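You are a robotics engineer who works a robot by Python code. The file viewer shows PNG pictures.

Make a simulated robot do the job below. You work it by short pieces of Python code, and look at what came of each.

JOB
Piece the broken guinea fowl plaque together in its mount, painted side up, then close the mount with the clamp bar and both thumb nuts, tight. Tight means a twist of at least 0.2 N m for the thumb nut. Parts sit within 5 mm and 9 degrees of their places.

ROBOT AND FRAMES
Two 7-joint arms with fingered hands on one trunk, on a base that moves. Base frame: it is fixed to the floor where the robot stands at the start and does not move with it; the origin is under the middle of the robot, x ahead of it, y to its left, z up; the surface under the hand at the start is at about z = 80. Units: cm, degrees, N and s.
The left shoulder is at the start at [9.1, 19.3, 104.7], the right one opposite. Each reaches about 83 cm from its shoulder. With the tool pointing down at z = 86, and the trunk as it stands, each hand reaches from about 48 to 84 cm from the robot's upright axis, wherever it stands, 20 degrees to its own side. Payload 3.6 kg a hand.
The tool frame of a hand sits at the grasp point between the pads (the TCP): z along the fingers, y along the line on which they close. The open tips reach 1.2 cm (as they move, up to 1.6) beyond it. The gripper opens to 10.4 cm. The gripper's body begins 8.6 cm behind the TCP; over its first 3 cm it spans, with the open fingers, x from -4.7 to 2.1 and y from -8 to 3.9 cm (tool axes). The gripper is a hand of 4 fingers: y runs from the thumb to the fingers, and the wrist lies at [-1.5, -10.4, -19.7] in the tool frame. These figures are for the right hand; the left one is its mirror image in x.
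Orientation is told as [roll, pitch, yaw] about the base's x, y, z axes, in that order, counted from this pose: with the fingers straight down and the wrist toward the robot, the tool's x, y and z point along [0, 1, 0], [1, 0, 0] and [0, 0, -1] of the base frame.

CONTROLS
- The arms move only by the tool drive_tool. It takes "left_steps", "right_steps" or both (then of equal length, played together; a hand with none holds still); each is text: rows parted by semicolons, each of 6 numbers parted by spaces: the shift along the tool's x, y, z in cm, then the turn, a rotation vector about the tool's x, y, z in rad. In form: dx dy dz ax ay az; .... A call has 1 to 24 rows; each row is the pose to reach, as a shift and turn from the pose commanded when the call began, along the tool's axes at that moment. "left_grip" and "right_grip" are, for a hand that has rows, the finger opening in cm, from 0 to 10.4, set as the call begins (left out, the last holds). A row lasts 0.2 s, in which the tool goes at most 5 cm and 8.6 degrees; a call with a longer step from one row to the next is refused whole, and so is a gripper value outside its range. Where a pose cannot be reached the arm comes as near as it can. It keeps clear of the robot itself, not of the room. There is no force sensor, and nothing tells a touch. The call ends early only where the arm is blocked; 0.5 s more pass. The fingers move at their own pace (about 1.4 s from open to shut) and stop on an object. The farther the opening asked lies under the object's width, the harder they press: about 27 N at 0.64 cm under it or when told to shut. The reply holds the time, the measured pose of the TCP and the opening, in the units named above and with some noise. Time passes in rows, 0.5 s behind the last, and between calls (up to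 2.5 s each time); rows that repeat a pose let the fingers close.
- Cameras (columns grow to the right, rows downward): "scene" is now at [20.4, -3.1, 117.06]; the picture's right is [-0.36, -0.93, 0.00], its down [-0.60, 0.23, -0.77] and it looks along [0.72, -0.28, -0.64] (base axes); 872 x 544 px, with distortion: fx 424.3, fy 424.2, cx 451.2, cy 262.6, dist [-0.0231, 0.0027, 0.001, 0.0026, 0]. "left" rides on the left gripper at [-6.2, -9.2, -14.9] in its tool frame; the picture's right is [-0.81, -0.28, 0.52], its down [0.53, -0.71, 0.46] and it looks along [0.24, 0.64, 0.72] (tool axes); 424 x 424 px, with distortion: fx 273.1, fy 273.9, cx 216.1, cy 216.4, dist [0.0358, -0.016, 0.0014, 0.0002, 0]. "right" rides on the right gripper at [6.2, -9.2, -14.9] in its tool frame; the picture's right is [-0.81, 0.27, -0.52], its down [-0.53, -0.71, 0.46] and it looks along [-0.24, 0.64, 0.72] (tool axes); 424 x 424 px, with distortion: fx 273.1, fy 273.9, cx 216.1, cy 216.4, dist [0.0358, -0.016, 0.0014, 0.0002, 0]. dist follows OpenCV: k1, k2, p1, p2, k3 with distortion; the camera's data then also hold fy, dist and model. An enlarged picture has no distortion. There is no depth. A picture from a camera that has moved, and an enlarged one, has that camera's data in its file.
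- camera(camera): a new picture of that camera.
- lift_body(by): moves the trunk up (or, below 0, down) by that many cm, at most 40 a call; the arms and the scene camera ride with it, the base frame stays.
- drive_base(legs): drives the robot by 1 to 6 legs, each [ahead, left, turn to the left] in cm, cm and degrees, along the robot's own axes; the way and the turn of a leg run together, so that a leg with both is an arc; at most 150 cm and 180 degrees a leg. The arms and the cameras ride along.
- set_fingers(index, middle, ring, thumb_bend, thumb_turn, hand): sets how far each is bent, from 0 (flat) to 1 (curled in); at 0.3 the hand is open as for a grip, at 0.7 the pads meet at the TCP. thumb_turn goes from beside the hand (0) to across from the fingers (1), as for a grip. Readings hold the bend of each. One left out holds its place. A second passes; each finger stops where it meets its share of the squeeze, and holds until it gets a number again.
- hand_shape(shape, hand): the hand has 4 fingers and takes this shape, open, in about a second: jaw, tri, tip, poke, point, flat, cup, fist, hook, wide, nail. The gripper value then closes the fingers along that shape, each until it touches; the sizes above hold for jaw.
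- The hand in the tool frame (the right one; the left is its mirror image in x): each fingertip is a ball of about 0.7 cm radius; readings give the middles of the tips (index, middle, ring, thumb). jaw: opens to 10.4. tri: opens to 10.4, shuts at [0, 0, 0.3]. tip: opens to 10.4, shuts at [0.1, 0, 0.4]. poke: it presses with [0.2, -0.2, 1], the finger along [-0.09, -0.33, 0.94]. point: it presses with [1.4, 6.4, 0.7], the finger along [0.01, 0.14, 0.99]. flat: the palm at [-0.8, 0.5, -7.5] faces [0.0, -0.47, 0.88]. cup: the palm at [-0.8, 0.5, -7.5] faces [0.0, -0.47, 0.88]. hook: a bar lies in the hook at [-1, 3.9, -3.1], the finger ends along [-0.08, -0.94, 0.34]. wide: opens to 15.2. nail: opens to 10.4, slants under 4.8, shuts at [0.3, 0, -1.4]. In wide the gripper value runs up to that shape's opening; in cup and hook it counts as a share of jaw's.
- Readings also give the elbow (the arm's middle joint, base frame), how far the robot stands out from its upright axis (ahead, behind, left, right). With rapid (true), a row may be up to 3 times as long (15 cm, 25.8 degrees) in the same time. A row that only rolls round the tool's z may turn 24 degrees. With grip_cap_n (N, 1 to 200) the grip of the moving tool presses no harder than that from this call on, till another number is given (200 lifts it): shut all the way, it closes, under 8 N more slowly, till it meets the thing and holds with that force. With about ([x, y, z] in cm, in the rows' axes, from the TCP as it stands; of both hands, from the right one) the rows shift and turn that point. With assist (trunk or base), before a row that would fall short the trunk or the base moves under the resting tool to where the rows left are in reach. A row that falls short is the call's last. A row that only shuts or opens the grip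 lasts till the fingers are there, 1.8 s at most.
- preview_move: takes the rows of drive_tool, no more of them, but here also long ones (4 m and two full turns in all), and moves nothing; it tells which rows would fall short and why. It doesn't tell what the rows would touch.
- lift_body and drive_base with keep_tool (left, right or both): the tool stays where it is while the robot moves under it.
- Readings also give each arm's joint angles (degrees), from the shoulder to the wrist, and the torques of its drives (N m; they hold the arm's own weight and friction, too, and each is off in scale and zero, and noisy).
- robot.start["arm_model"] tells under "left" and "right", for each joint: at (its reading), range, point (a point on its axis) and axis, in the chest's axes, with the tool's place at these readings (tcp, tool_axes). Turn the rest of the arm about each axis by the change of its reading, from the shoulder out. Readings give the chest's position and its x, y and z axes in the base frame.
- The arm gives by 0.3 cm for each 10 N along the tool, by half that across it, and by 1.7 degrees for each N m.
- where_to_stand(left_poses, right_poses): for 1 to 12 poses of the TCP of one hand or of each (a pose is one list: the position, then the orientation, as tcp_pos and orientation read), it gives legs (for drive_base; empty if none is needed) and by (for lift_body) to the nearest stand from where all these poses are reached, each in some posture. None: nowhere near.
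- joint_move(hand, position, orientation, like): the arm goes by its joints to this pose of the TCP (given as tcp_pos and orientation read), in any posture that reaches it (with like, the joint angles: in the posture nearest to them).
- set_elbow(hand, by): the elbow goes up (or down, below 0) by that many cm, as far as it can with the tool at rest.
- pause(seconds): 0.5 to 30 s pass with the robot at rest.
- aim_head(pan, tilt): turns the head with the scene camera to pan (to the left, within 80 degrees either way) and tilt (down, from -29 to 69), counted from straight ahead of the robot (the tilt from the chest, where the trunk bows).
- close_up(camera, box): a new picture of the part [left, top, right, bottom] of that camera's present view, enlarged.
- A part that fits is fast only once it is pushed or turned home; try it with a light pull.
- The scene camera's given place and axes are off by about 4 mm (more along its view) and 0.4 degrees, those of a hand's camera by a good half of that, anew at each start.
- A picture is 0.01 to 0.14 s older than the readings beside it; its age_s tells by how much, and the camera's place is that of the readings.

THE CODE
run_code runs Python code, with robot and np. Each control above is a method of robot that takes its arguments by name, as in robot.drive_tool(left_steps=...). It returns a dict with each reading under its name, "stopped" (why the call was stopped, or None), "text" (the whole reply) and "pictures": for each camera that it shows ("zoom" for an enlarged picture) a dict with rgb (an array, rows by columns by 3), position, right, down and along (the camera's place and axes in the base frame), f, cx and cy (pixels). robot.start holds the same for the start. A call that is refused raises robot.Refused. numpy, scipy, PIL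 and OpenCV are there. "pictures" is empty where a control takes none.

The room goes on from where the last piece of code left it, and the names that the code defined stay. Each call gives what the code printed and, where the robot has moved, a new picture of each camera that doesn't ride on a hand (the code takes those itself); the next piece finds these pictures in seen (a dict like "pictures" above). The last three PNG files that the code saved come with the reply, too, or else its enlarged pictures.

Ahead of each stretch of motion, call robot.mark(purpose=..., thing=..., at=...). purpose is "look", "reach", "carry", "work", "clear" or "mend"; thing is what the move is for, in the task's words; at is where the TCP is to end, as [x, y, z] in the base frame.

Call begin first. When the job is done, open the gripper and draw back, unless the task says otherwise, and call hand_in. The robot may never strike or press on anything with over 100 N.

Request:
begin()

```text
The code runs in /workdir/runs/start0.
time: 0.0
left_tcp_pos: [49.52, 6.79, 108.57]
left_orientation: [0.0, 0.0, 0.0]
left_opening: 10.35
left_shape: jaw
left_bend: [0.3, 0.3, 0.3, 0.3, 0.97]
left_fingertips: [[-0.61, 5.83, 0.32], [1.11, 5.97, 0.4], [2.77, 5.92, 0.01], [0.0, -6.0, 0.21]]
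left_joint angles: [137.4, 28.7, -57.0, 108.8, 74.0, -115.2, 70.0]
left_joint torques: [14.08, -0.15, 4.84, -1.47, -0.58, 0.26, -0.07]
left_elbow: [36.64, 31.97, 112.02]
right_tcp_pos: [44.18, -39.37, 105.01]
right_orientation: [0.1, 0.1, 0.0]
right_opening: 10.36
right_shape: jaw
right_bend: [0.3, 0.3, 0.3, 0.3, 0.97]
right_fingertips: [[0.61, 5.8, 0.24], [-1.06, 5.89, 0.47], [-2.8, 5.85, 0.05], [0.02, -5.87, 0.21]]
right_joint angles: [36.7, 94.8, 35.0, 112.0, 93.2, -87.8, 24.7]
right_joint torques: [6.67, 12.63, 6.24, -1.16, -0.2, 0.58, 0.03]
right_elbow: [11.2, -50.15, 108.75]
trunk travel left (down, up): [-27.5, 26.1]
robot x, y, heading: [-0.34, -0.05, 0.1]
stands out: [57.1, 28.8, 39.3, 56.7]
chest position: [7.48, -0.1, 105.91]
chest axes: [[0.8142, 0.0, -0.5806], [0.0, 1.0, 0.0], [0.5806, 0.0, 0.8142]]
head pan, tilt: [-21.1, 39.9]
at 0 s; pictures: scene
```

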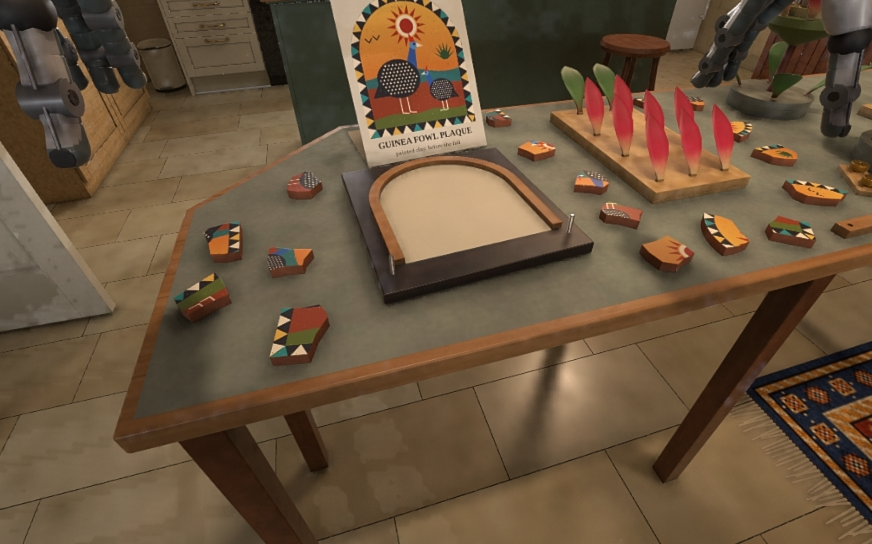

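```python
import numpy as np, cv2, os
from PIL import Image
print(robot.start.keys())
p=robot.start['pictures']['scene']
print({k:(v if k!='rgb' else v.shape) for k,v in p.items()})
print(robot.start['arm_model'])
r=robot.close_up(camera='scene',box=[320,0,520,170])
print(r['text'])
z=r['pictures']['zoom'];print({k:(v if k!='rgb' else v.shape) for k,v in z.items()})
r=robot.close_up(camera='scene',box=[330,130,610,310])
r=robot.close_up(camera='scene',box=[570,80,872,290])
```

```text
dict_keys(['stopped', 'text', 'time', 'left_tcp_pos', 'left_orientation', 'left_opening', 'left_shape', 'left_bend', 'left_fingertips', 'left_joint angles', 'left_joint torques', 'left_elbow', 'right_tcp_pos', 'right_orientation', 'right_opening', 'right_shape', 'right_bend', 'right_fingertips', 'right_joint angles', 'right_joint torques', 'right_elbow', 'trunk travel left (down, up)', 'robot x, y, heading', 'stands out', 'chest position', 'chest axes', 'head pan, tilt', 'pictures', 'arm_model'])
{'position': array([ 20.4 ,  -3.1 , 117.06]), 'right': array([-0.3602, -0.9329,  0.    ]), 'down': array([-0.5988,  0.2312, -0.7668]), 'along': array([ 0.7153, -0.2762, -0.6419]), 'f': 424.3, 'cx': 451.2, 'cy': 262.6, 'fy': 424.2, 'dist': array([-0.0231,  0.0027,  0.001 ,  0.0026,  0.    ]), 'model': 'radial', 'age_s': 0.039, 'rgb': (544, 872, 3)}
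{'left': {'at': [137.36, 28.71, -56.96, 108.75, 74.03, -115.17, 70.02], 'range': [[-66.0, 170.0], [-23.0, 147.0], [-147.0, 147.0], [2.0, 144.0], [-164.0, 164.0], [-115.0, 115.0], [-172.0, 172.0]], 'point': [[2.0, 12.46, 0.0], [2.0, 19.26, 0.0], [7.56, 23.76, 6.04], [20.16, 32.11, 22.07], [18.8, 24.9, 28.37], [12.69, 8.25, 36.65], [17.93, 8.25, 35.0]], 'axis': [[0.0, -1.0, 0.0], [-0.7356, 0.0, 0.6775], [-0.5942, -0.4804, -0.6451], [0.7941, -0.4782, -0.3752], [0.3124, 0.8506, -0.4229], [-0.2827, -0.3418, -0.8962], [-0.9537, -0.0001, 0.3009]], 'slides': [False, False, False, False, False, False, False], 'tcp': [32.64, 6.75, 26.66], 'tool_axes': [[-0.0001, 1.0, 0.0], [0.8142, 0.0, 0.5806], [0.5806, 0.0001, -0.8142]]}, 'right': {'at': [36.71, 94.76, 35.04, 112.03, 93.24, -87.79, 24.74], 'range': [[-66.0, 170.0], [-23.0, 147.0], [-147.0, 147.0], [2.0, 144.0], [-164.0, 164.0], [-115.0, 115.0], [-172.0, 172.0]], 'point': [[2.0, -12.46, 0.0], [2.0, -19.26, 0.0], [1.54, -28.59, 0.62], [1.37, -50.21, 4.84], [4.44, -49.01, 13.93], [10.51, -40.82, 30.65], [15.75, -40.82, 29.0]], 'axis': [[0.0, -1.0, 0.0], [-0.8017, 0.0, -0.5978], [-0.0496, -0.9966, 0.0665], [-0.948, 0.0679, 0.3109], [0.31, 0.4179, 0.854], [0.1254, -0.9083, 0.399], [0.9537, -0.0005, -0.3008]], 'slides': [False, False, False, False, False, False, False], 'tcp': [30.46, -39.33, 20.66], 'tool_axes': [[0.0006, 1.0, 0.0002], [0.8142, -0.0006, 0.5806], [0.5806, -0.0002, -0.8142]]}}
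3.14 times; it has an f, cx and cy of its own
{'position': array([ 20.4 ,  -3.1 , 117.06]), 'right': array([-0.3602, -0.9329,  0.    ]), 'down': array([-0.5988,  0.2312, -0.7668]), 'along': array([ 0.7153, -0.2762, -0.6419]), 'f': 1330.7, 'cx': 537.0, 'cy': 835.8, 'age_s': 0.039, 'rgb': (545, 872, 3)}
at 0 s; pictures: 002_zoom.png, 003_zoom.png, 004_zoom.png
```

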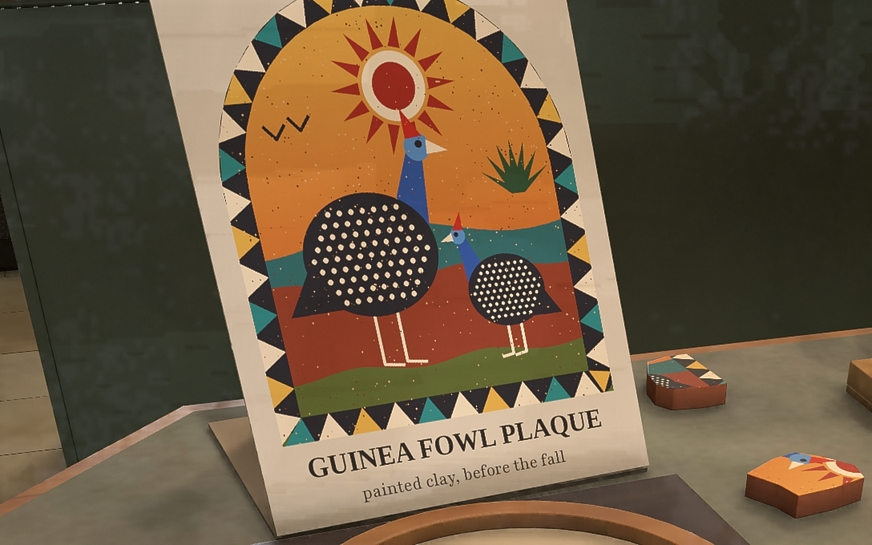

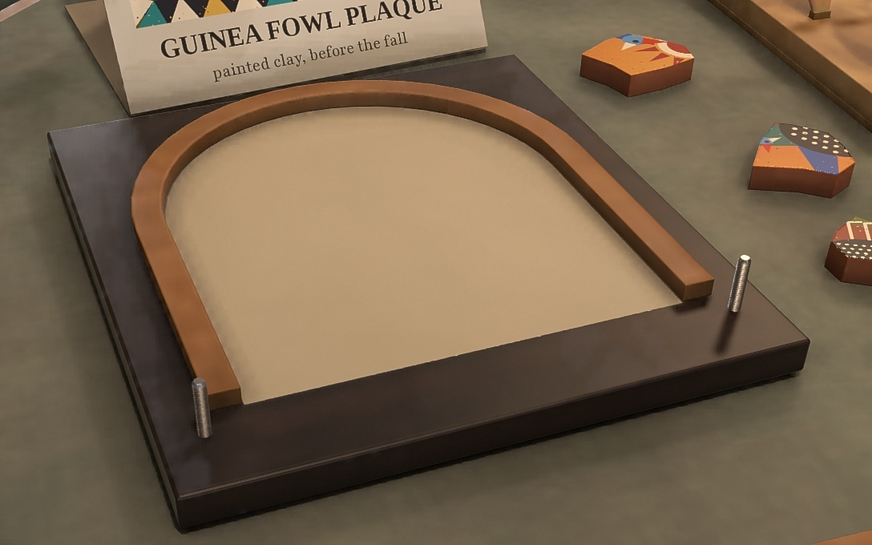

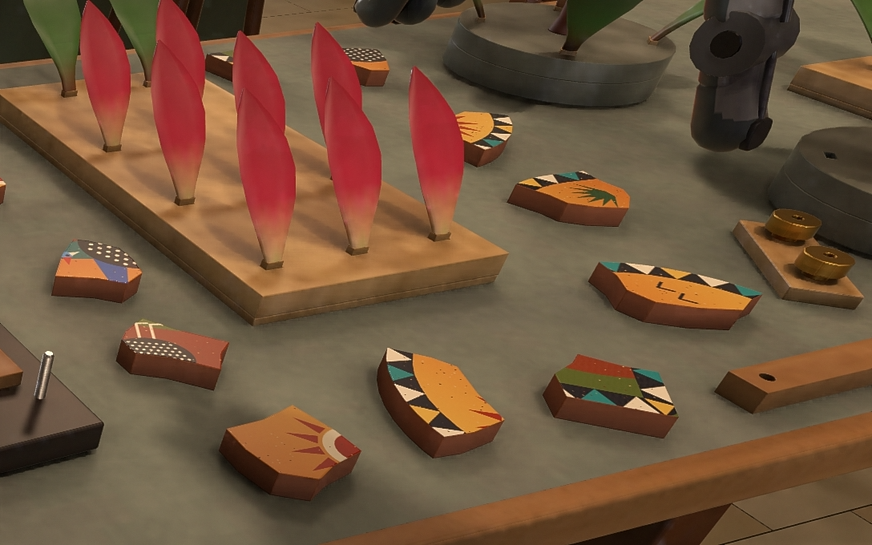

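```python
import pickle
PICS={}
def keep(name,p):
    PICS[name]=p
    with open(f'/workdir/runs/start0/pic_{name}.pkl','wb') as f: pickle.dump(p,f)
keep('s0',robot.start['pictures']['scene'])
def zoom(name,box,cam='scene'):
    z=robot.close_up(camera=cam,box=box)['pictures']['zoom']; keep(name,z); return z
zoom('s0_card',[320,0,520,170]);zoom('s0_mount',[330,130,610,310])
zoom('s0_right',[570,80,872,290])
zoom('s0_L1',[160,260,350,380]);zoom('s0_L2',[190,160,350,290]);zoom('s0_R1',[470,90,660,240])
print(os.getcwd())
```

```text
/workdir/runs/start0
at 0 s; pictures: 008_zoom.png, 009_zoom.png, 010_zoom.png
```

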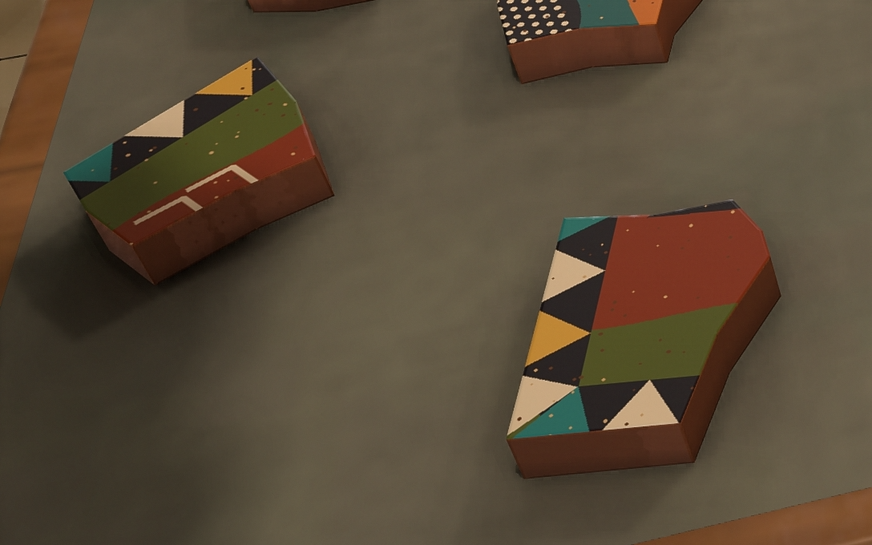

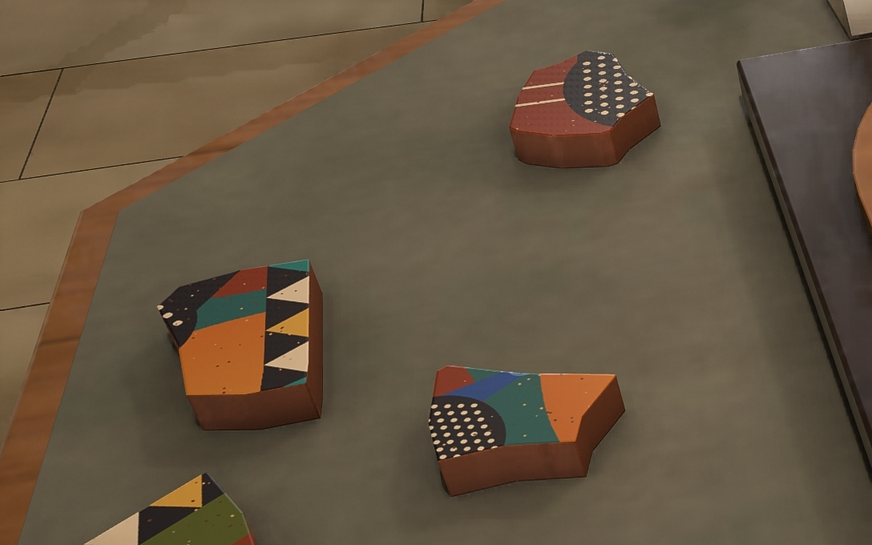

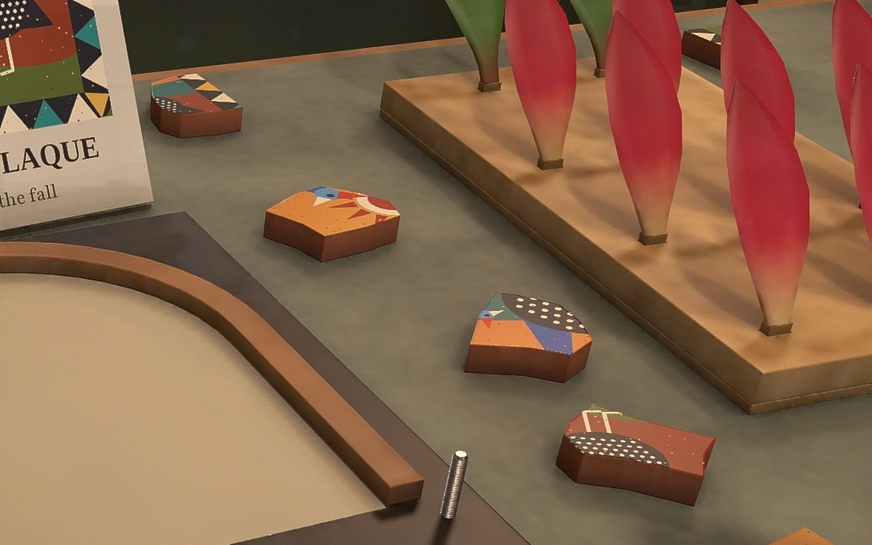

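```python
robot.mark(purpose="look",thing="shards, clamp bar and thumb nuts",at=[44.2,-39.4,105.0])
r=robot.aim_head(pan=-52,tilt=33)
print(r['text'])
p=r['pictures']['scene'];keep('s1',p)
print({k:(v if k!='rgb' else v.shape) for k,v in p.items()})
```

```text
time: 1.4
left_tcp_pos: [49.52, 6.79, 108.57]
left_orientation: [0.0, 0.0, 0.0]
left_opening: 10.35
left_shape: jaw
left_bend: [0.3, 0.3, 0.3, 0.3, 0.97]
left_fingertips: [[-0.61, 5.83, 0.32], [1.11, 5.97, 0.4], [2.77, 5.92, 0.01], [0.0, -6.0, 0.21]]
left_joint angles: [137.4, 28.7, -57.0, 108.7, 74.0, -115.2, 70.0]
left_joint torques: [14.43, 0.2, 5.06, -1.02, -0.54, 0.24, 0.0]
left_elbow: [36.64, 31.97, 112.02]
right_tcp_pos: [44.18, -39.37, 105.01]
right_orientation: [0.1, 0.1, 0.0]
right_opening: 10.36
right_shape: jaw
right_bend: [0.3, 0.3, 0.3, 0.3, 0.97]
right_fingertips: [[0.61, 5.8, 0.24], [-1.06, 5.89, 0.47], [-2.8, 5.85, 0.05], [0.02, -5.87, 0.21]]
right_joint angles: [36.7, 94.8, 35.0, 112.0, 93.2, -87.8, 24.7]
right_joint torques: [6.76, 12.62, 5.88, -1.32, -0.28, 0.57, 0.04]
right_elbow: [11.2, -50.15, 108.75]
trunk travel left (down, up): [-27.5, 26.1]
robot x, y, heading: [-0.34, -0.05, 0.1]
stands out: [57.1, 28.8, 39.3, 56.7]
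chest position: [7.48, -0.1, 105.91]
chest axes: [[0.8142, 0.0, -0.5806], [0.0, 1.0, 0.0], [0.5806, 0.0, 0.8142]]
head pan, tilt: [-52.1, 33.0]
Traceback (most recent call last):
  File "code3", line 5, in <module>
    p=r['pictures']['scene'];keep('s1',p)
      ~~~~~~~~~~~~~^^^^^^^^^
KeyError: 'scene'
at 1 s; pictures: scene
```

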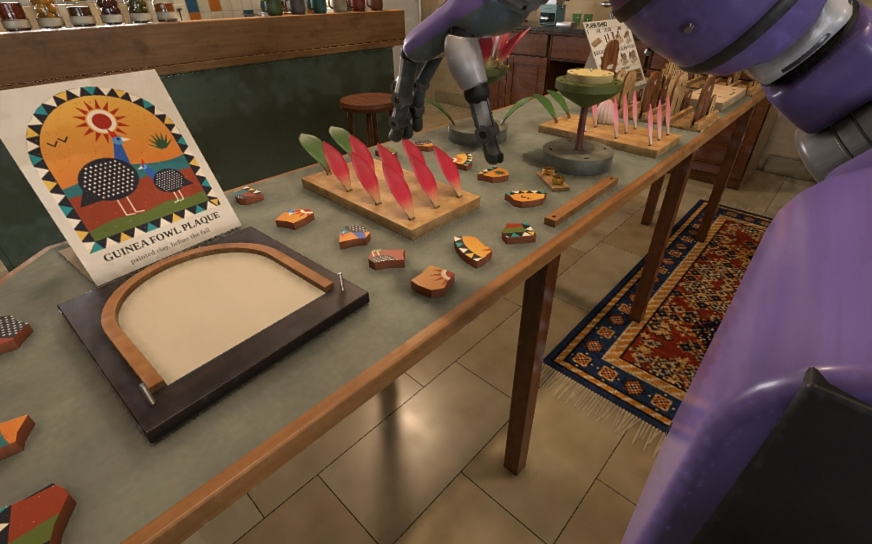

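```python
keep('s1',seen['scene'])
print({k:(v if k!='rgb' else v.shape) for k,v in seen['scene'].items()})
zoom('s1_card',[0,60,260,290])
zoom('s1_far',[360,110,540,220])
zoom('s1_bar',[470,140,640,250])
```

```text
{'position': array([ 17.92,  -7.11, 118.12]), 'right': array([-0.7886, -0.6149,  0.    ]), 'down': array([-0.3352,  0.43  , -0.8383]), 'along': array([ 0.5154, -0.6611, -0.5452]), 'f': 424.3, 'cx': 451.2, 'cy': 262.6, 'fy': 424.2, 'dist': array([-0.0231,  0.0027,  0.001 ,  0.0026,  0.    ]), 'model': 'radial', 'age_s': 0.032, 'rgb': (544, 872, 3)}
at 1 s; pictures: 013_zoom.png, 014_zoom.png, 015_zoom.png
```

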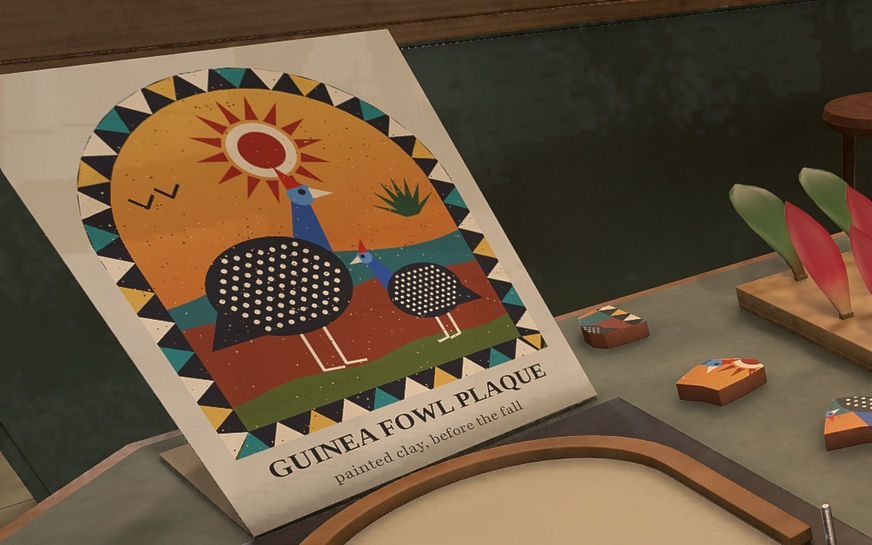

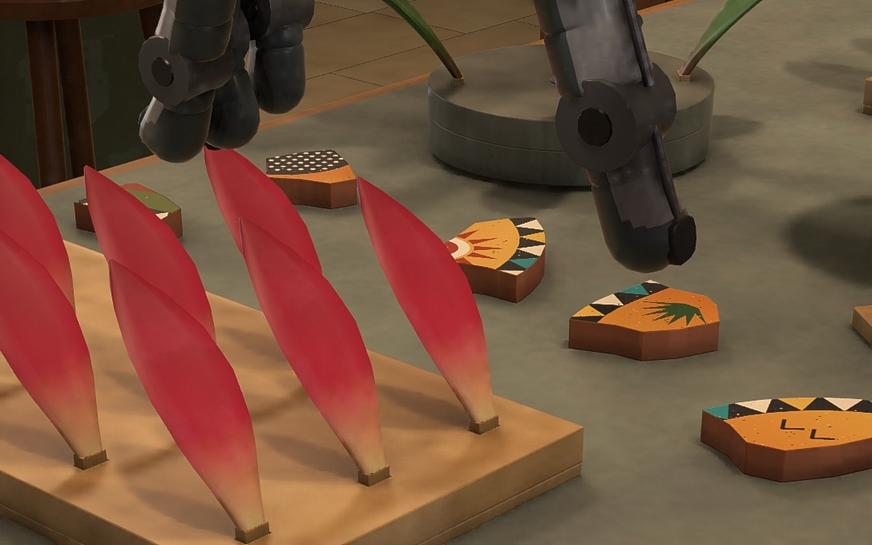

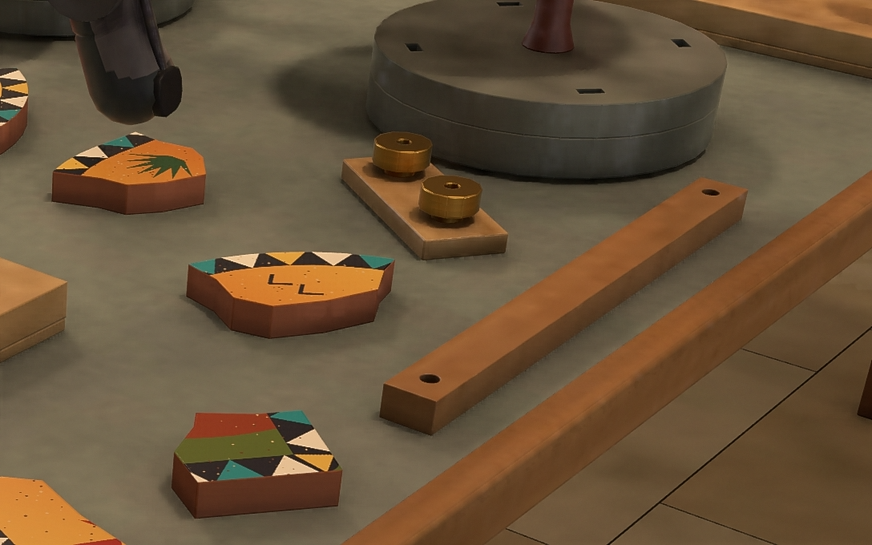

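```python
lib = r'''
import numpy as np, cv2
from PIL import Image
def camR(p): 
    R=np.array([p['right'],p['down'],p['along']],float)
    u,s,vt=np.linalg.svd(R); return u@vt
def proj(p,P):
    P=np.asarray(P,float); sh=P.shape[:-1]
    c=(P.reshape(-1,3)-p['position'])@camR(p).T
    x=c[:,0]/c[:,2]; y=c[:,1]/c[:,2]
    if p.get('dist') is not None:
        k1,k2,p1,p2,k3=p['dist']; r2=x*x+y*y
        ra=1+k1*r2+k2*r2*r2+k3*r2**3
        x,y=x*ra+2*p1*x*y+p2*(r2+2*x*x), y*ra+p1*(r2+2*y*y)+2*p2*x*y
    uv=np.stack([p['f']*x+p['cx'],p.get('fy',p['f'])*y+p['cy']],-1)
    uv[c[:,2]<=0]=-1e4
    return uv.reshape(sh+(2,))
def ray(p,uv):
    uv=np.asarray(uv,float).reshape(-1,2)
    K=np.array([[p['f'],0,p['cx']],[0,p.get('fy',p['f']),p['cy']],[0,0,1]])
    d=np.array(p['dist'],float) if p.get('dist') is not None else np.zeros(5)
    n=cv2.undistortPoints(uv.reshape(-1,1,2),K,d).reshape(-1,2)
    v=np.c_[n,np.ones(len(n))]@camR(p)
    return v/np.linalg.norm(v,axis=1,keepdims=True)
def onz(p,uv,z):
    v=ray(p,uv); t=(z-p['position'][2])/v[:,2]
    return p['position']+v*t[:,None]
def tri(obs):
    A=np.zeros((3,3));b=np.zeros(3)
    for p,uv in obs:
        v=ray(p,uv)[0];M=np.eye(3)-np.outer(v,v);A+=M;b+=M@p['position']
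    X=np.linalg.solve(A,b)
    return X,[np.round(proj(p,X)-uv,1) for p,uv in obs]
def ortho(p,xr,yr,z,s):
    # image up = +x, image right = -y ; s px per cm
    H=int(round((xr[1]-xr[0])*s));W=int(round((yr[1]-yr[0])*s))
    X=xr[1]-(np.arange(H))/s;Y=yr[1]-(np.arange(W))/s
    G=np.stack([np.repeat(X[:,None],W,1),np.repeat(Y[None],H,0),np.full((H,W),z)],-1)
    uv=proj(p,G).astype(np.float32)
    return cv2.remap(np.ascontiguousarray(p['rgb']),uv[...,0],uv[...,1],cv2.INTER_CUBIC)
def grid(im,xr,yr,s,step=5,col=(255,255,255)):
    im=im.copy()
    for x in np.arange(np.ceil(xr[0]/step)*step,xr[1],step):
        v=int(round((xr[1]-x)*s));cv2.line(im,(0,v),(8,v),col,1);cv2.putText(im,f'{x:g}',(10,v+4),0,0.4,col,1)
        for y in np.arange(np.ceil(yr[0]/step)*step,yr[1],step):
            u=int(round((yr[1]-y)*s));cv2.drawMarker(im,(u,v),col,0,5,1)
    for y in np.arange(np.ceil(yr[0]/step)*step,yr[1],step):
        u=int(round((yr[1]-y)*s));cv2.line(im,(u,0),(u,8),col,1);cv2.putText(im,f'{y:g}',(u-10,20),0,0.4,col,1)
    return im
def save(name,im): Image.fromarray(np.ascontiguousarray(im).astype(np.uint8)).save(name+'.png')
'''
open('lib.py','w').write(lib); exec(lib)
xr=(35,105);yr=(-85,30);s=11
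save('o0',grid(ortho(PICS['s0'],xr,yr,81.5,s),xr,yr,s))
save('o1',grid(ortho(PICS['s1'],xr,yr,81.5,s),xr,yr,s))
```

```text
at 1 s; pictures: o0.png, o1.png
```

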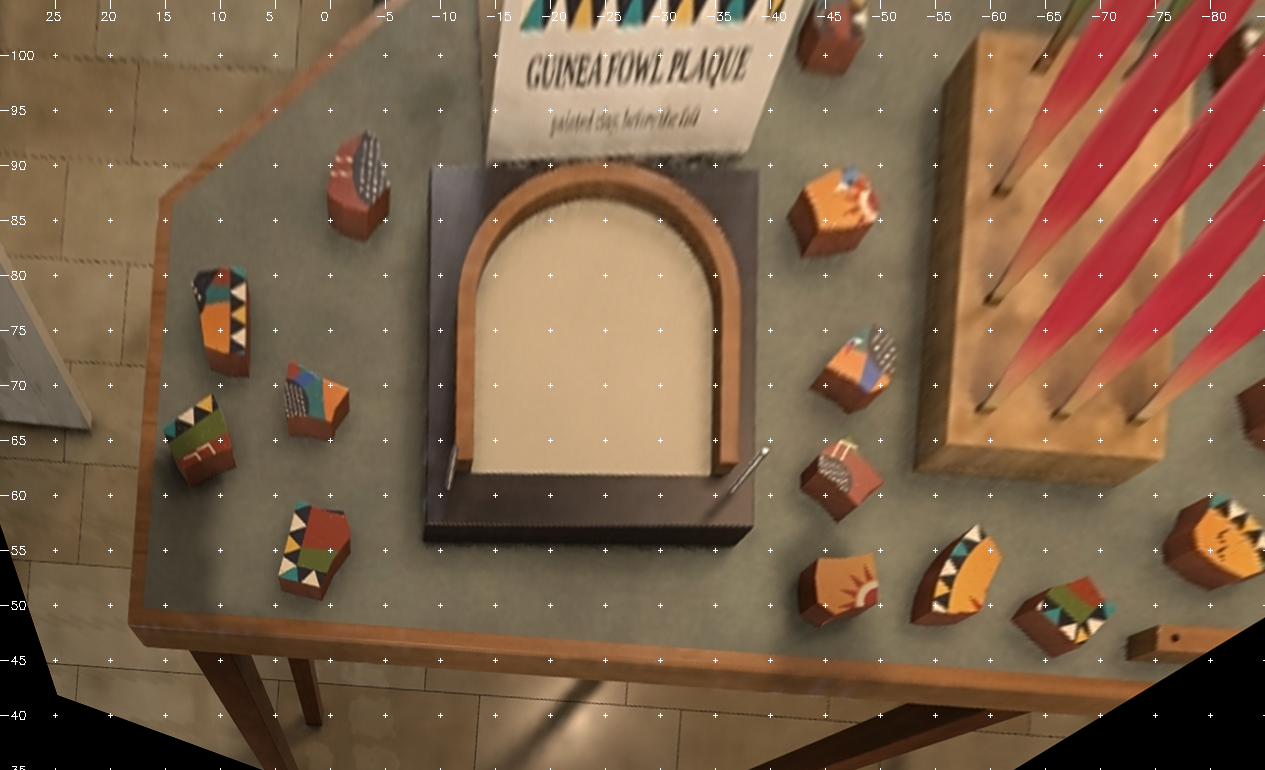

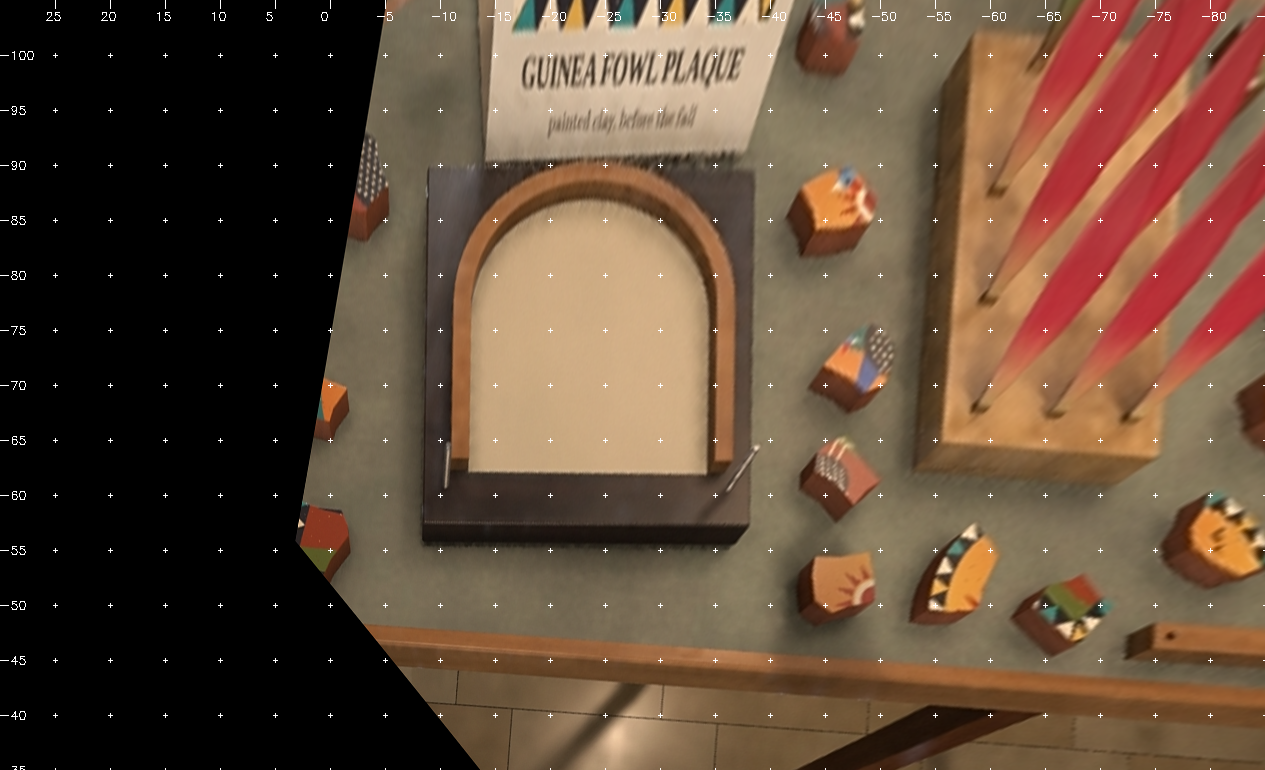

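```python
def cam(name,c):
    p=robot.camera(camera=c)['pictures'][c];keep(name,p);return p
pl=cam('l0','left');pr=cam('r0','right')
for p in (pl,pr): print({k:(v if k!='rgb' else v.shape) for k,v in p.items()})
save('h',cv2.resize(np.hstack([pl['rgb'],pr['rgb']]),None,fx=2,fy=2,interpolation=cv2.INTER_CUBIC))
```

```text
{'position': array([ 40.32,   0.76, 123.62]), 'right': array([-0.2748, -0.8103, -0.5177]), 'down': array([-0.7133,  0.5329, -0.4553]), 'along': array([ 0.6447,  0.2441, -0.7244]), 'f': 273.1, 'cx': 216.1, 'cy': 216.4, 'fy': 273.9, 'dist': array([ 0.0358, -0.016 ,  0.0014,  0.0002,  0.    ]), 'model': 'radial', 'age_s': 0.051, 'rgb': (424, 424, 3)}
{'position': array([ 35.18, -33.39, 119.83]), 'right': array([ 0.2741, -0.8097,  0.5188]), 'down': array([-0.7126, -0.5333, -0.4558]), 'along': array([ 0.6458, -0.2447, -0.7233]), 'f': 273.1, 'cx': 216.1, 'cy': 216.4, 'fy': 273.9, 'dist': array([ 0.0358, -0.016 ,  0.0014,  0.0002,  0.    ]), 'model': 'radial', 'age_s': 0.025, 'rgb': (424, 424, 3)}
at 1 s; pictures: h.png
```

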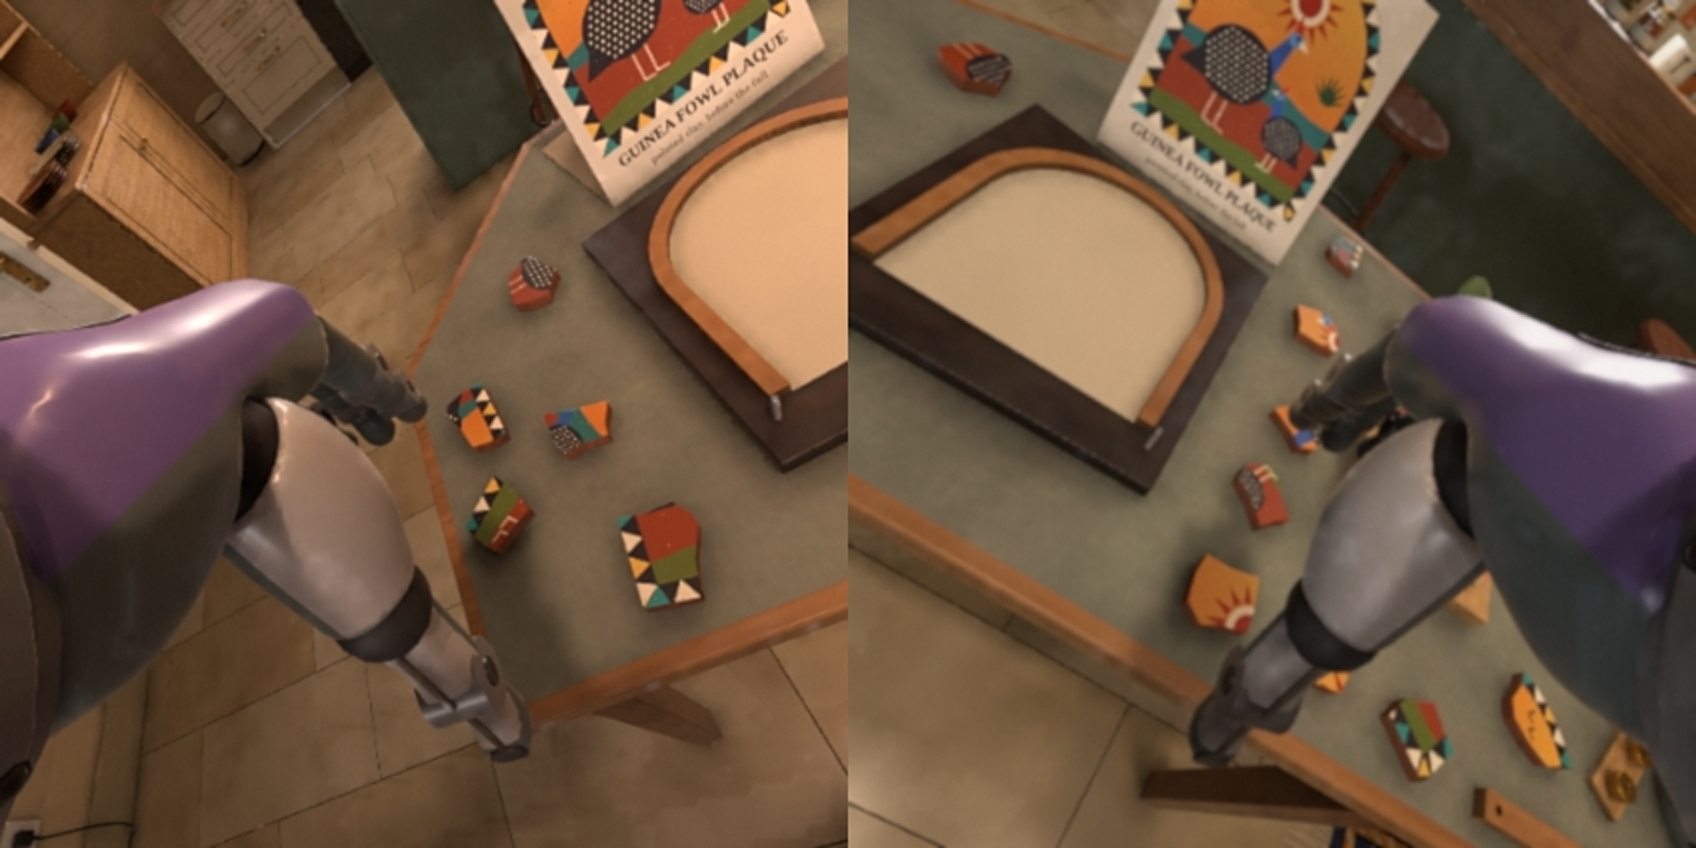

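```python
a=zoom('r0_mount',[0,30,230,260],'right')
b=zoom('l0_mount',[270,30,424,250],'left')
c=zoom('l0_sh',[210,170,370,320],'left')
d=zoom('r0_sh',[150,210,424,424],'right')
for p in (a,b,c): print(p['rgb'].shape,p['f'],p['cx'],p['cy'])
save('a',a['rgb']);save('b',b['rgb']);save('c',c['rgb'])
```

```text
(424, 424, 3) 509.4 397.3 343.0
(424, 424, 3) 533.1 5.3 358.7
(424, 424, 3) 731.1 16.2 136.3
at 1 s; pictures: a.png, b.png, c.png
```

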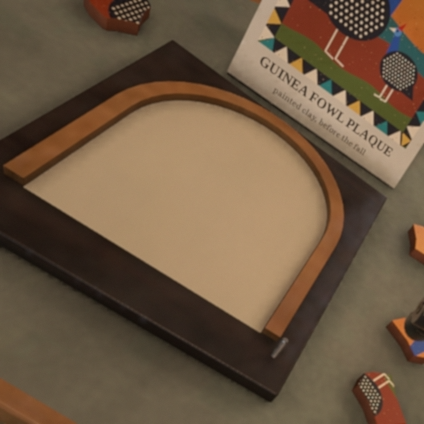

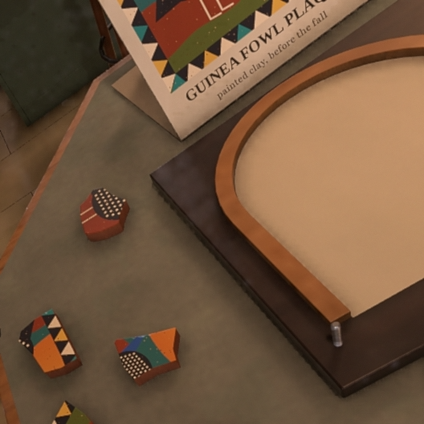

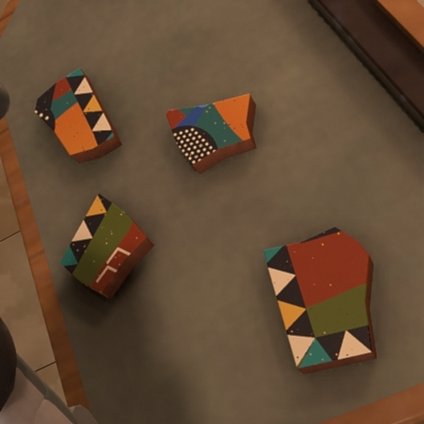

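```python
P=PICS
for n,obs in {
 'far-left':[('s0_mount',(48,132)),('r0_mount',(173,41)),('l0_mount',(151,175))],
 'far-right':[('s0_mount',(514,55)),('r0_mount',(386,197))],
 'near-right':[('s0_mount',(809,339)),('r0_mount',(272,394))],
 'near-left':[('s0_mount',(179,497)),('l0_mount',(343,390))],
 'beigeL':[('s0_mount',(244,404)),('r0_mount',(23,187)),('l0_mount',(353,319))],
 'B corner':[('s0_L1',(507,437)),('l0_sh',(298,368))],
 'B tl':[('s0_L1',(565,218)),('l0_sh',(264,249))],
 'A teal':[('s0_L1',(65,174)),('l0_sh',(61,263))],
 'A top':[('s0_L1',(256,58)),('l0_sh',(100,193))],
 'A r':[('s0_L1',(315,153)),('l0_sh',(143,232))],
 'A rb':[('s0_L1',(333,195)),('l0_sh',(153,244))],
 'A b':[('s0_L1',(155,284)),('l0_sh',(109,298))],
 'C teal':[('s0_L2',(309,259)),('l0_sh',(81,69))],
 'D or':[('s0_L2',(616,375)),('l0_sh',(250,93))],
 'D or bot':[('s0_L2',(625,410)),('l0_sh',(255,104))],
}.items():
    X,e=tri([(P[k],np.array(uv,float)) for k,uv in obs]);print(n,X.round(2),e)
z=zoom('s0_A',[160,260,250,330])
z=zoom('l0_A',[225,230,275,285],'left')
save('a',P['s0_A']['rgb']);save('b',cv2.resize(z['rgb'],None,fx=1.5,fy=1.5))
```

```text
far-left [88.95 -9.05 81.48] [array([-0.4,  6.8]), array([ 0.1, -2.9]), array([ 1.2, -2. ])]
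far-right [ 87.45 -37.96  82.44] [array([0.1, 0.2]), array([ 0. , -0.1])]
near-right [ 56.26 -37.55  82.42] [array([-1.2, -1.1]), array([-0.1,  0.9])]
near-left [56.92 -8.58 81.92] [array([-3.3,  1.8]), array([ 1.7, -1.4])]
beigeL [ 61.75 -12.76  81.38] [array([-0.1,  6.3]), array([-0.5, -2.4]), array([ 1.4, -2.5])]
B corner [52.68  4.72 81.42] [array([-0.9,  0.4]), array([ 0.3, -0.2])]
B tl [59.58  2.98 81.32] [array([-1.2,  0.5]), array([ 0.4, -0.3])]
A teal [65.69 15.14 81.63] [array([-1.8,  0.4]), array([ 0.5, -0.4])]
A top [68.94 10.62 81.61] [array([-0.7,  0.2]), array([ 0.2, -0.2])]
A r [64.86  9.18 81.07] [array([-1.1,  0.3]), array([ 0.3, -0.3])]
A rb [64.38  9.12 79.86] [array([-2.4,  0.7]), array([ 0.7, -0.6])]
A b [62.52 13.41 79.9 ] [array([-3.1,  0.8]), array([ 0.8, -0.6])]
C teal [79.61  7.68 81.93] [array([-4. ,  1.1]), array([ 1.3, -1.1])]
D or [69.67 -1.62 81.38] [array([-2.9,  1.3]), array([ 1.2, -1.1])]
D or bot [69.77 -1.58 79.81] [array([-3.6,  1.6]), array([ 1.4, -1.3])]
at 1 s; pictures: a.png, b.png
```

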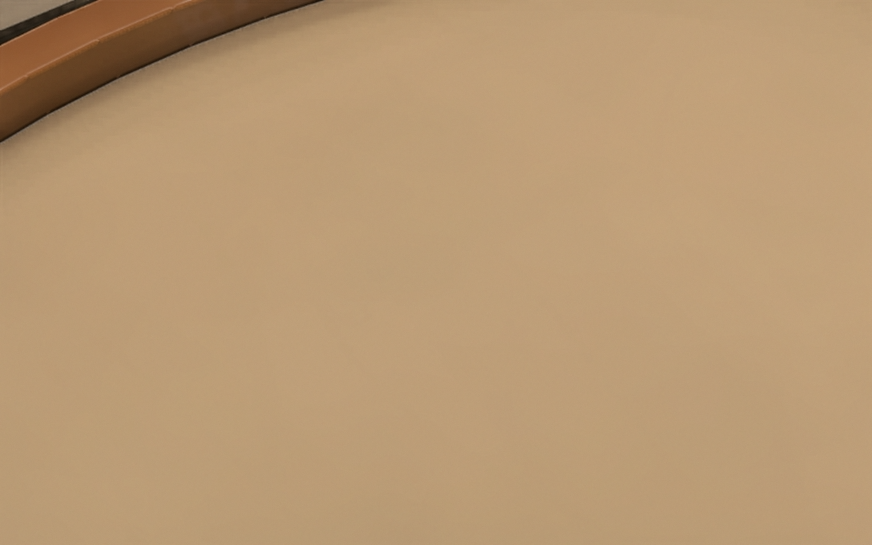

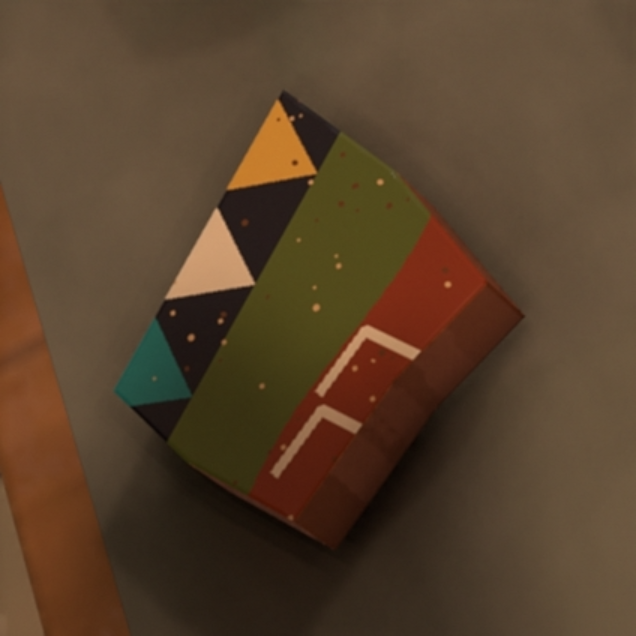

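```python
def zoomat(name,X,half=None,cam='scene',base=None,mag=6):
    b=base
    uv=proj(b,np.array(X,float)); H,W=b['rgb'].shape[:2]
    w=W/mag/2;h=H/mag/2
    u=min(max(uv[0],w),W-w);v=min(max(uv[1],h),H-h)
    return zoom(name,[float(u-w),float(v-h),float(u+w),float(v+h)],cam)
for i,(u,v) in enumerate([(75,115),(160,115),(85,180),(170,180),(130,235),(190,225)]):
    zoom(f's1_c{i}',[u-73,v-45,u+73,v+45])
SH0={'A':(65.5,12),'B':(56,1.5),'C':(77,10),'D':(69,1.5),'E':(89,-2.5),'F':(104,-46),'G':(86.5,-46.5),'H':(72,-48.5),'I':(62.5,-46.5),'J':(52,-46.5),'K':(53,-57.5),'L':(49.5,-67.5)}
for k,uv in {'M':(525,196),'N':(492,172),'O':(460,158),'P':(424,144),'Q':(388,150)}.items():
    SH0[k]=tuple(onz(P['s1'],uv,81.5)[0,:2].round(1))
print(SH0)
for k in 'FGHIJKLMNOPQ':
    zoomat('s1_'+k,[*SH0[k],81],base=P['s1'])
for k in 'ABCDE':
    zoomat('l0_'+k,[*SH0[k],81],cam='left',base=P['l0'],mag=6)
for k in 'EFGHIJKLM':
    zoomat('r0_'+k,[*SH0[k],81],cam='right',base=P['r0'],mag=6)
def tile(ims,n):
    h,w=ims[0].shape[:2]
    ims=ims+[np.zeros_like(ims[0])]*((-len(ims))%n)
    return np.vstack([np.hstack(ims[i:i+n]) for i in range(0,len(ims),n)])
def lab(im,t):
    im=im.copy();cv2.putText(im,t,(5,22),0,0.7,(255,255,0),2);return im
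ims=[]
for k,(x,y) in SH0.items():
    p=P['l0_'+k] if k in 'ABCDE' else P['s1_'+k]
    ims.append(lab(ortho(p,(x-6,x+6),(y-6,y+6),81.5,25),k))
save('sh',tile(ims,6))
```

```text
{'A': (65.5, 12), 'B': (56, 1.5), 'C': (77, 10), 'D': (69, 1.5), 'E': (89, -2.5), 'F': (104, -46), 'G': (86.5, -46.5), 'H': (72, -48.5), 'I': (62.5, -46.5), 'J': (52, -46.5), 'K': (53, -57.5), 'L': (49.5, -67.5), 'M': (np.float64(56.1), np.float64(-81.1)), 'N': (np.float64(69.1), np.float64(-88.4)), 'O': (np.float64(81.0), np.float64(-91.6)), 'P': (np.float64(95.9), np.float64(-94.7)), 'Q': (np.float64(100.2), np.float64(-84.9))}
at 1 s; pictures: sh.png
```

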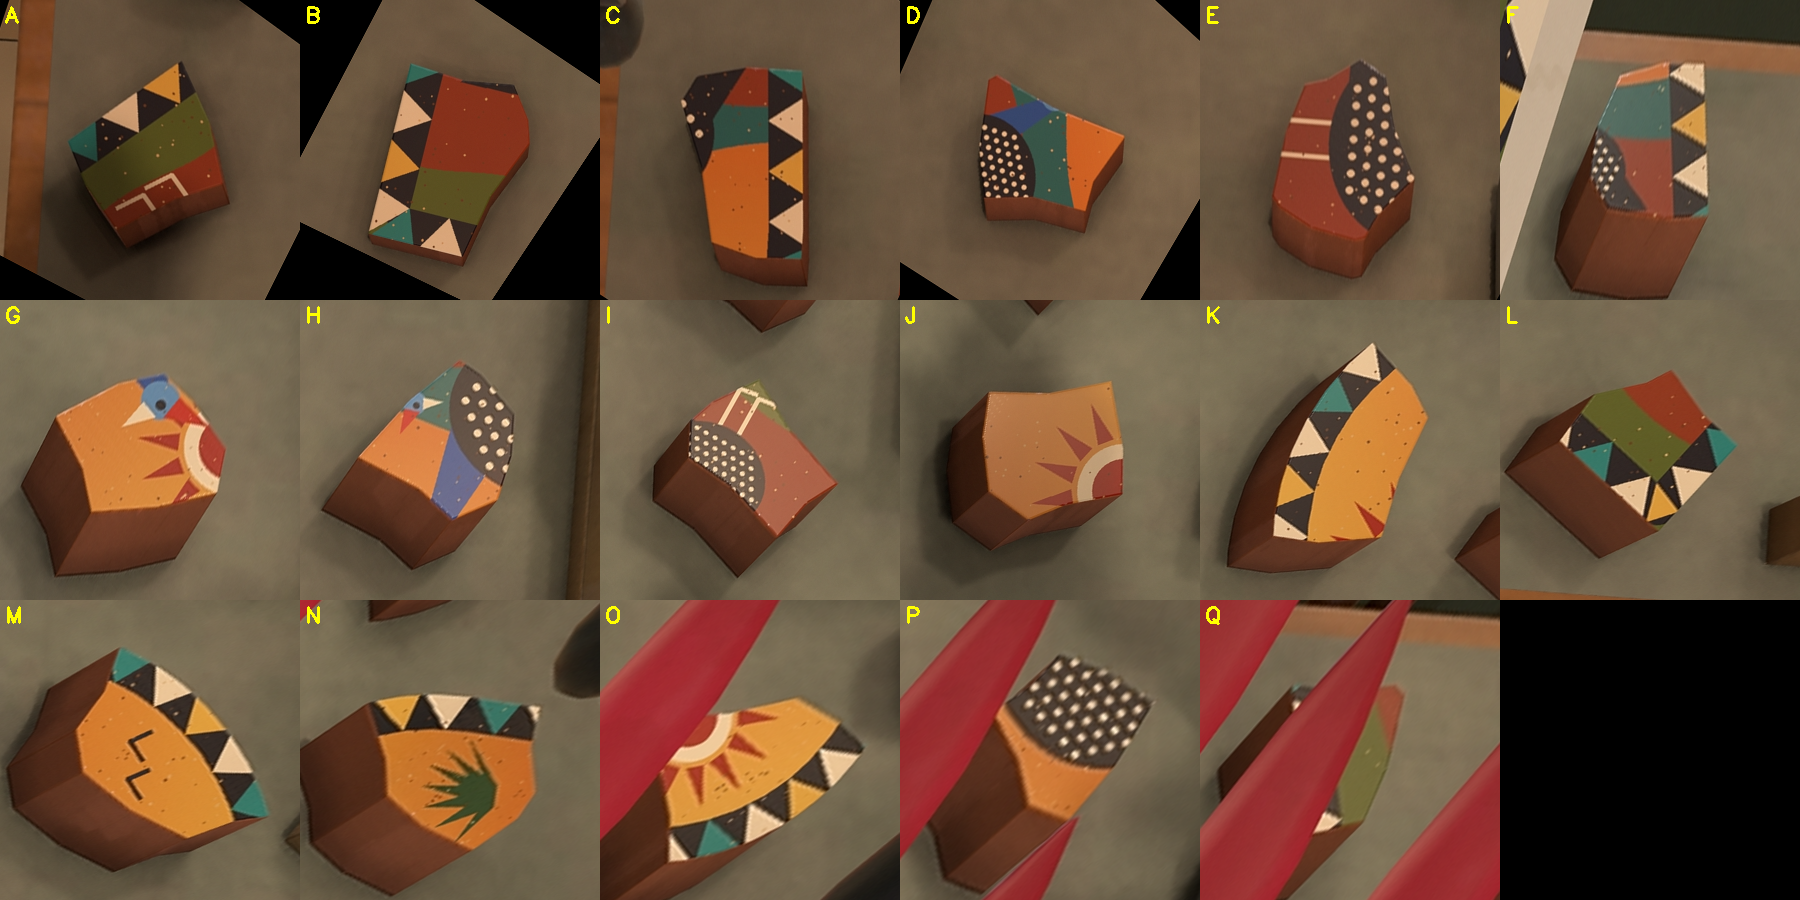

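```python
z=zoom('r0_card',[110,0,300,140],'right')
save('a',cv2.resize(z['rgb'],None,fx=2,fy=2,interpolation=cv2.INTER_CUBIC))
for n,obs in {
 'bl':[('s1_card',(254,537)),('s0_card',(277,535)),('r0_mount',(228,73)),('l0_mount',(181,139))],
 'br':[('s1_card',(597,398)),('s0_card',(648,467)),('r0_mount',(394,187))],
 'pbl':[('s1_card',(236,459)),('s0_card',(284,446)),('r0_mount',(258,41)),('l0_mount',(171,92))],
 'pbr':[('s1_card',(548,347)),('s0_card',(613,390)),('r0_mount',(407,144))],
}.items():
    X,e=tri([(P[k],np.array(uv,float)) for k,uv in obs]);print(n,X.round(2),e)
```

```text
bl [ 92.64 -14.4   80.01] [array([3.4, 1.4]), array([-2.1,  5.1]), array([ 0.7, -3.8]), array([ 1.5, -1.3])]
br [ 92.8  -38.49  80.49] [array([ 1.2, -2.2]), array([-2.5,  1.1]), array([-0.4,  0.6])]
pbl [ 94.79 -15.79  84.53] [array([3. , 2.1]), array([-3.5,  3.4]), array([ 0.9, -3.1]), array([ 1.9, -1.4])]
pbr [ 94.96 -36.8   85.1 ] [array([ 0.1, -2.3]), array([-2.7, -1.2]), array([-0.8,  2.1])]
at 1 s; pictures: a.png
```

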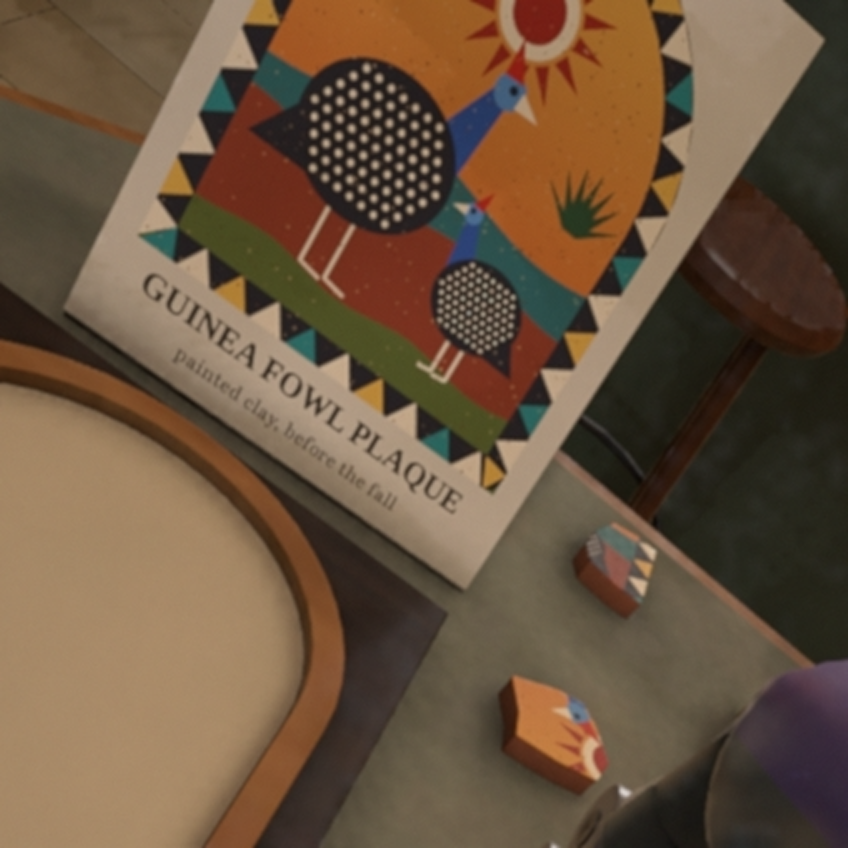

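```python
def rectplane(p,O,eu,ev,ur,vr,s):
    W=int(round((ur[1]-ur[0])*s));H=int(round((vr[1]-vr[0])*s))
    U=ur[0]+np.arange(W)/s;V=vr[1]-np.arange(H)/s
    G=O+U[None,:,None]*eu+V[:,None,None]*ev
    uv=proj(p,G).astype(np.float32)
    h,w=p['rgb'].shape[:2]
    m=(uv[...,0]>1)&(uv[...,0]<w-2)&(uv[...,1]>1)&(uv[...,1]<h-2)
    return cv2.remap(np.ascontiguousarray(p['rgb']),uv[...,0],uv[...,1],cv2.INTER_CUBIC),m
t=np.radians(25)
O=np.array([94.9,-26.3,84.8]);eu=np.array([0,-1.,0]);ev=np.array([np.sin(t),0,np.cos(t)])
ur=(-13,13);vr=(-6,28);s=30
im,m=rectplane(P['s1_card'],O,eu,ev,ur,vr,s)
for i in range(6):
    a,m=rectplane(P[f's1_c{i}'],O,eu,ev,ur,vr,s); im[m]=a[m]
im0,m=rectplane(P['s0_card'],O,eu,ev,ur,vr,s)
card_raw=im
save('a',np.hstack([im,im0]))
```

```text
at 1 s; pictures: a.png
```

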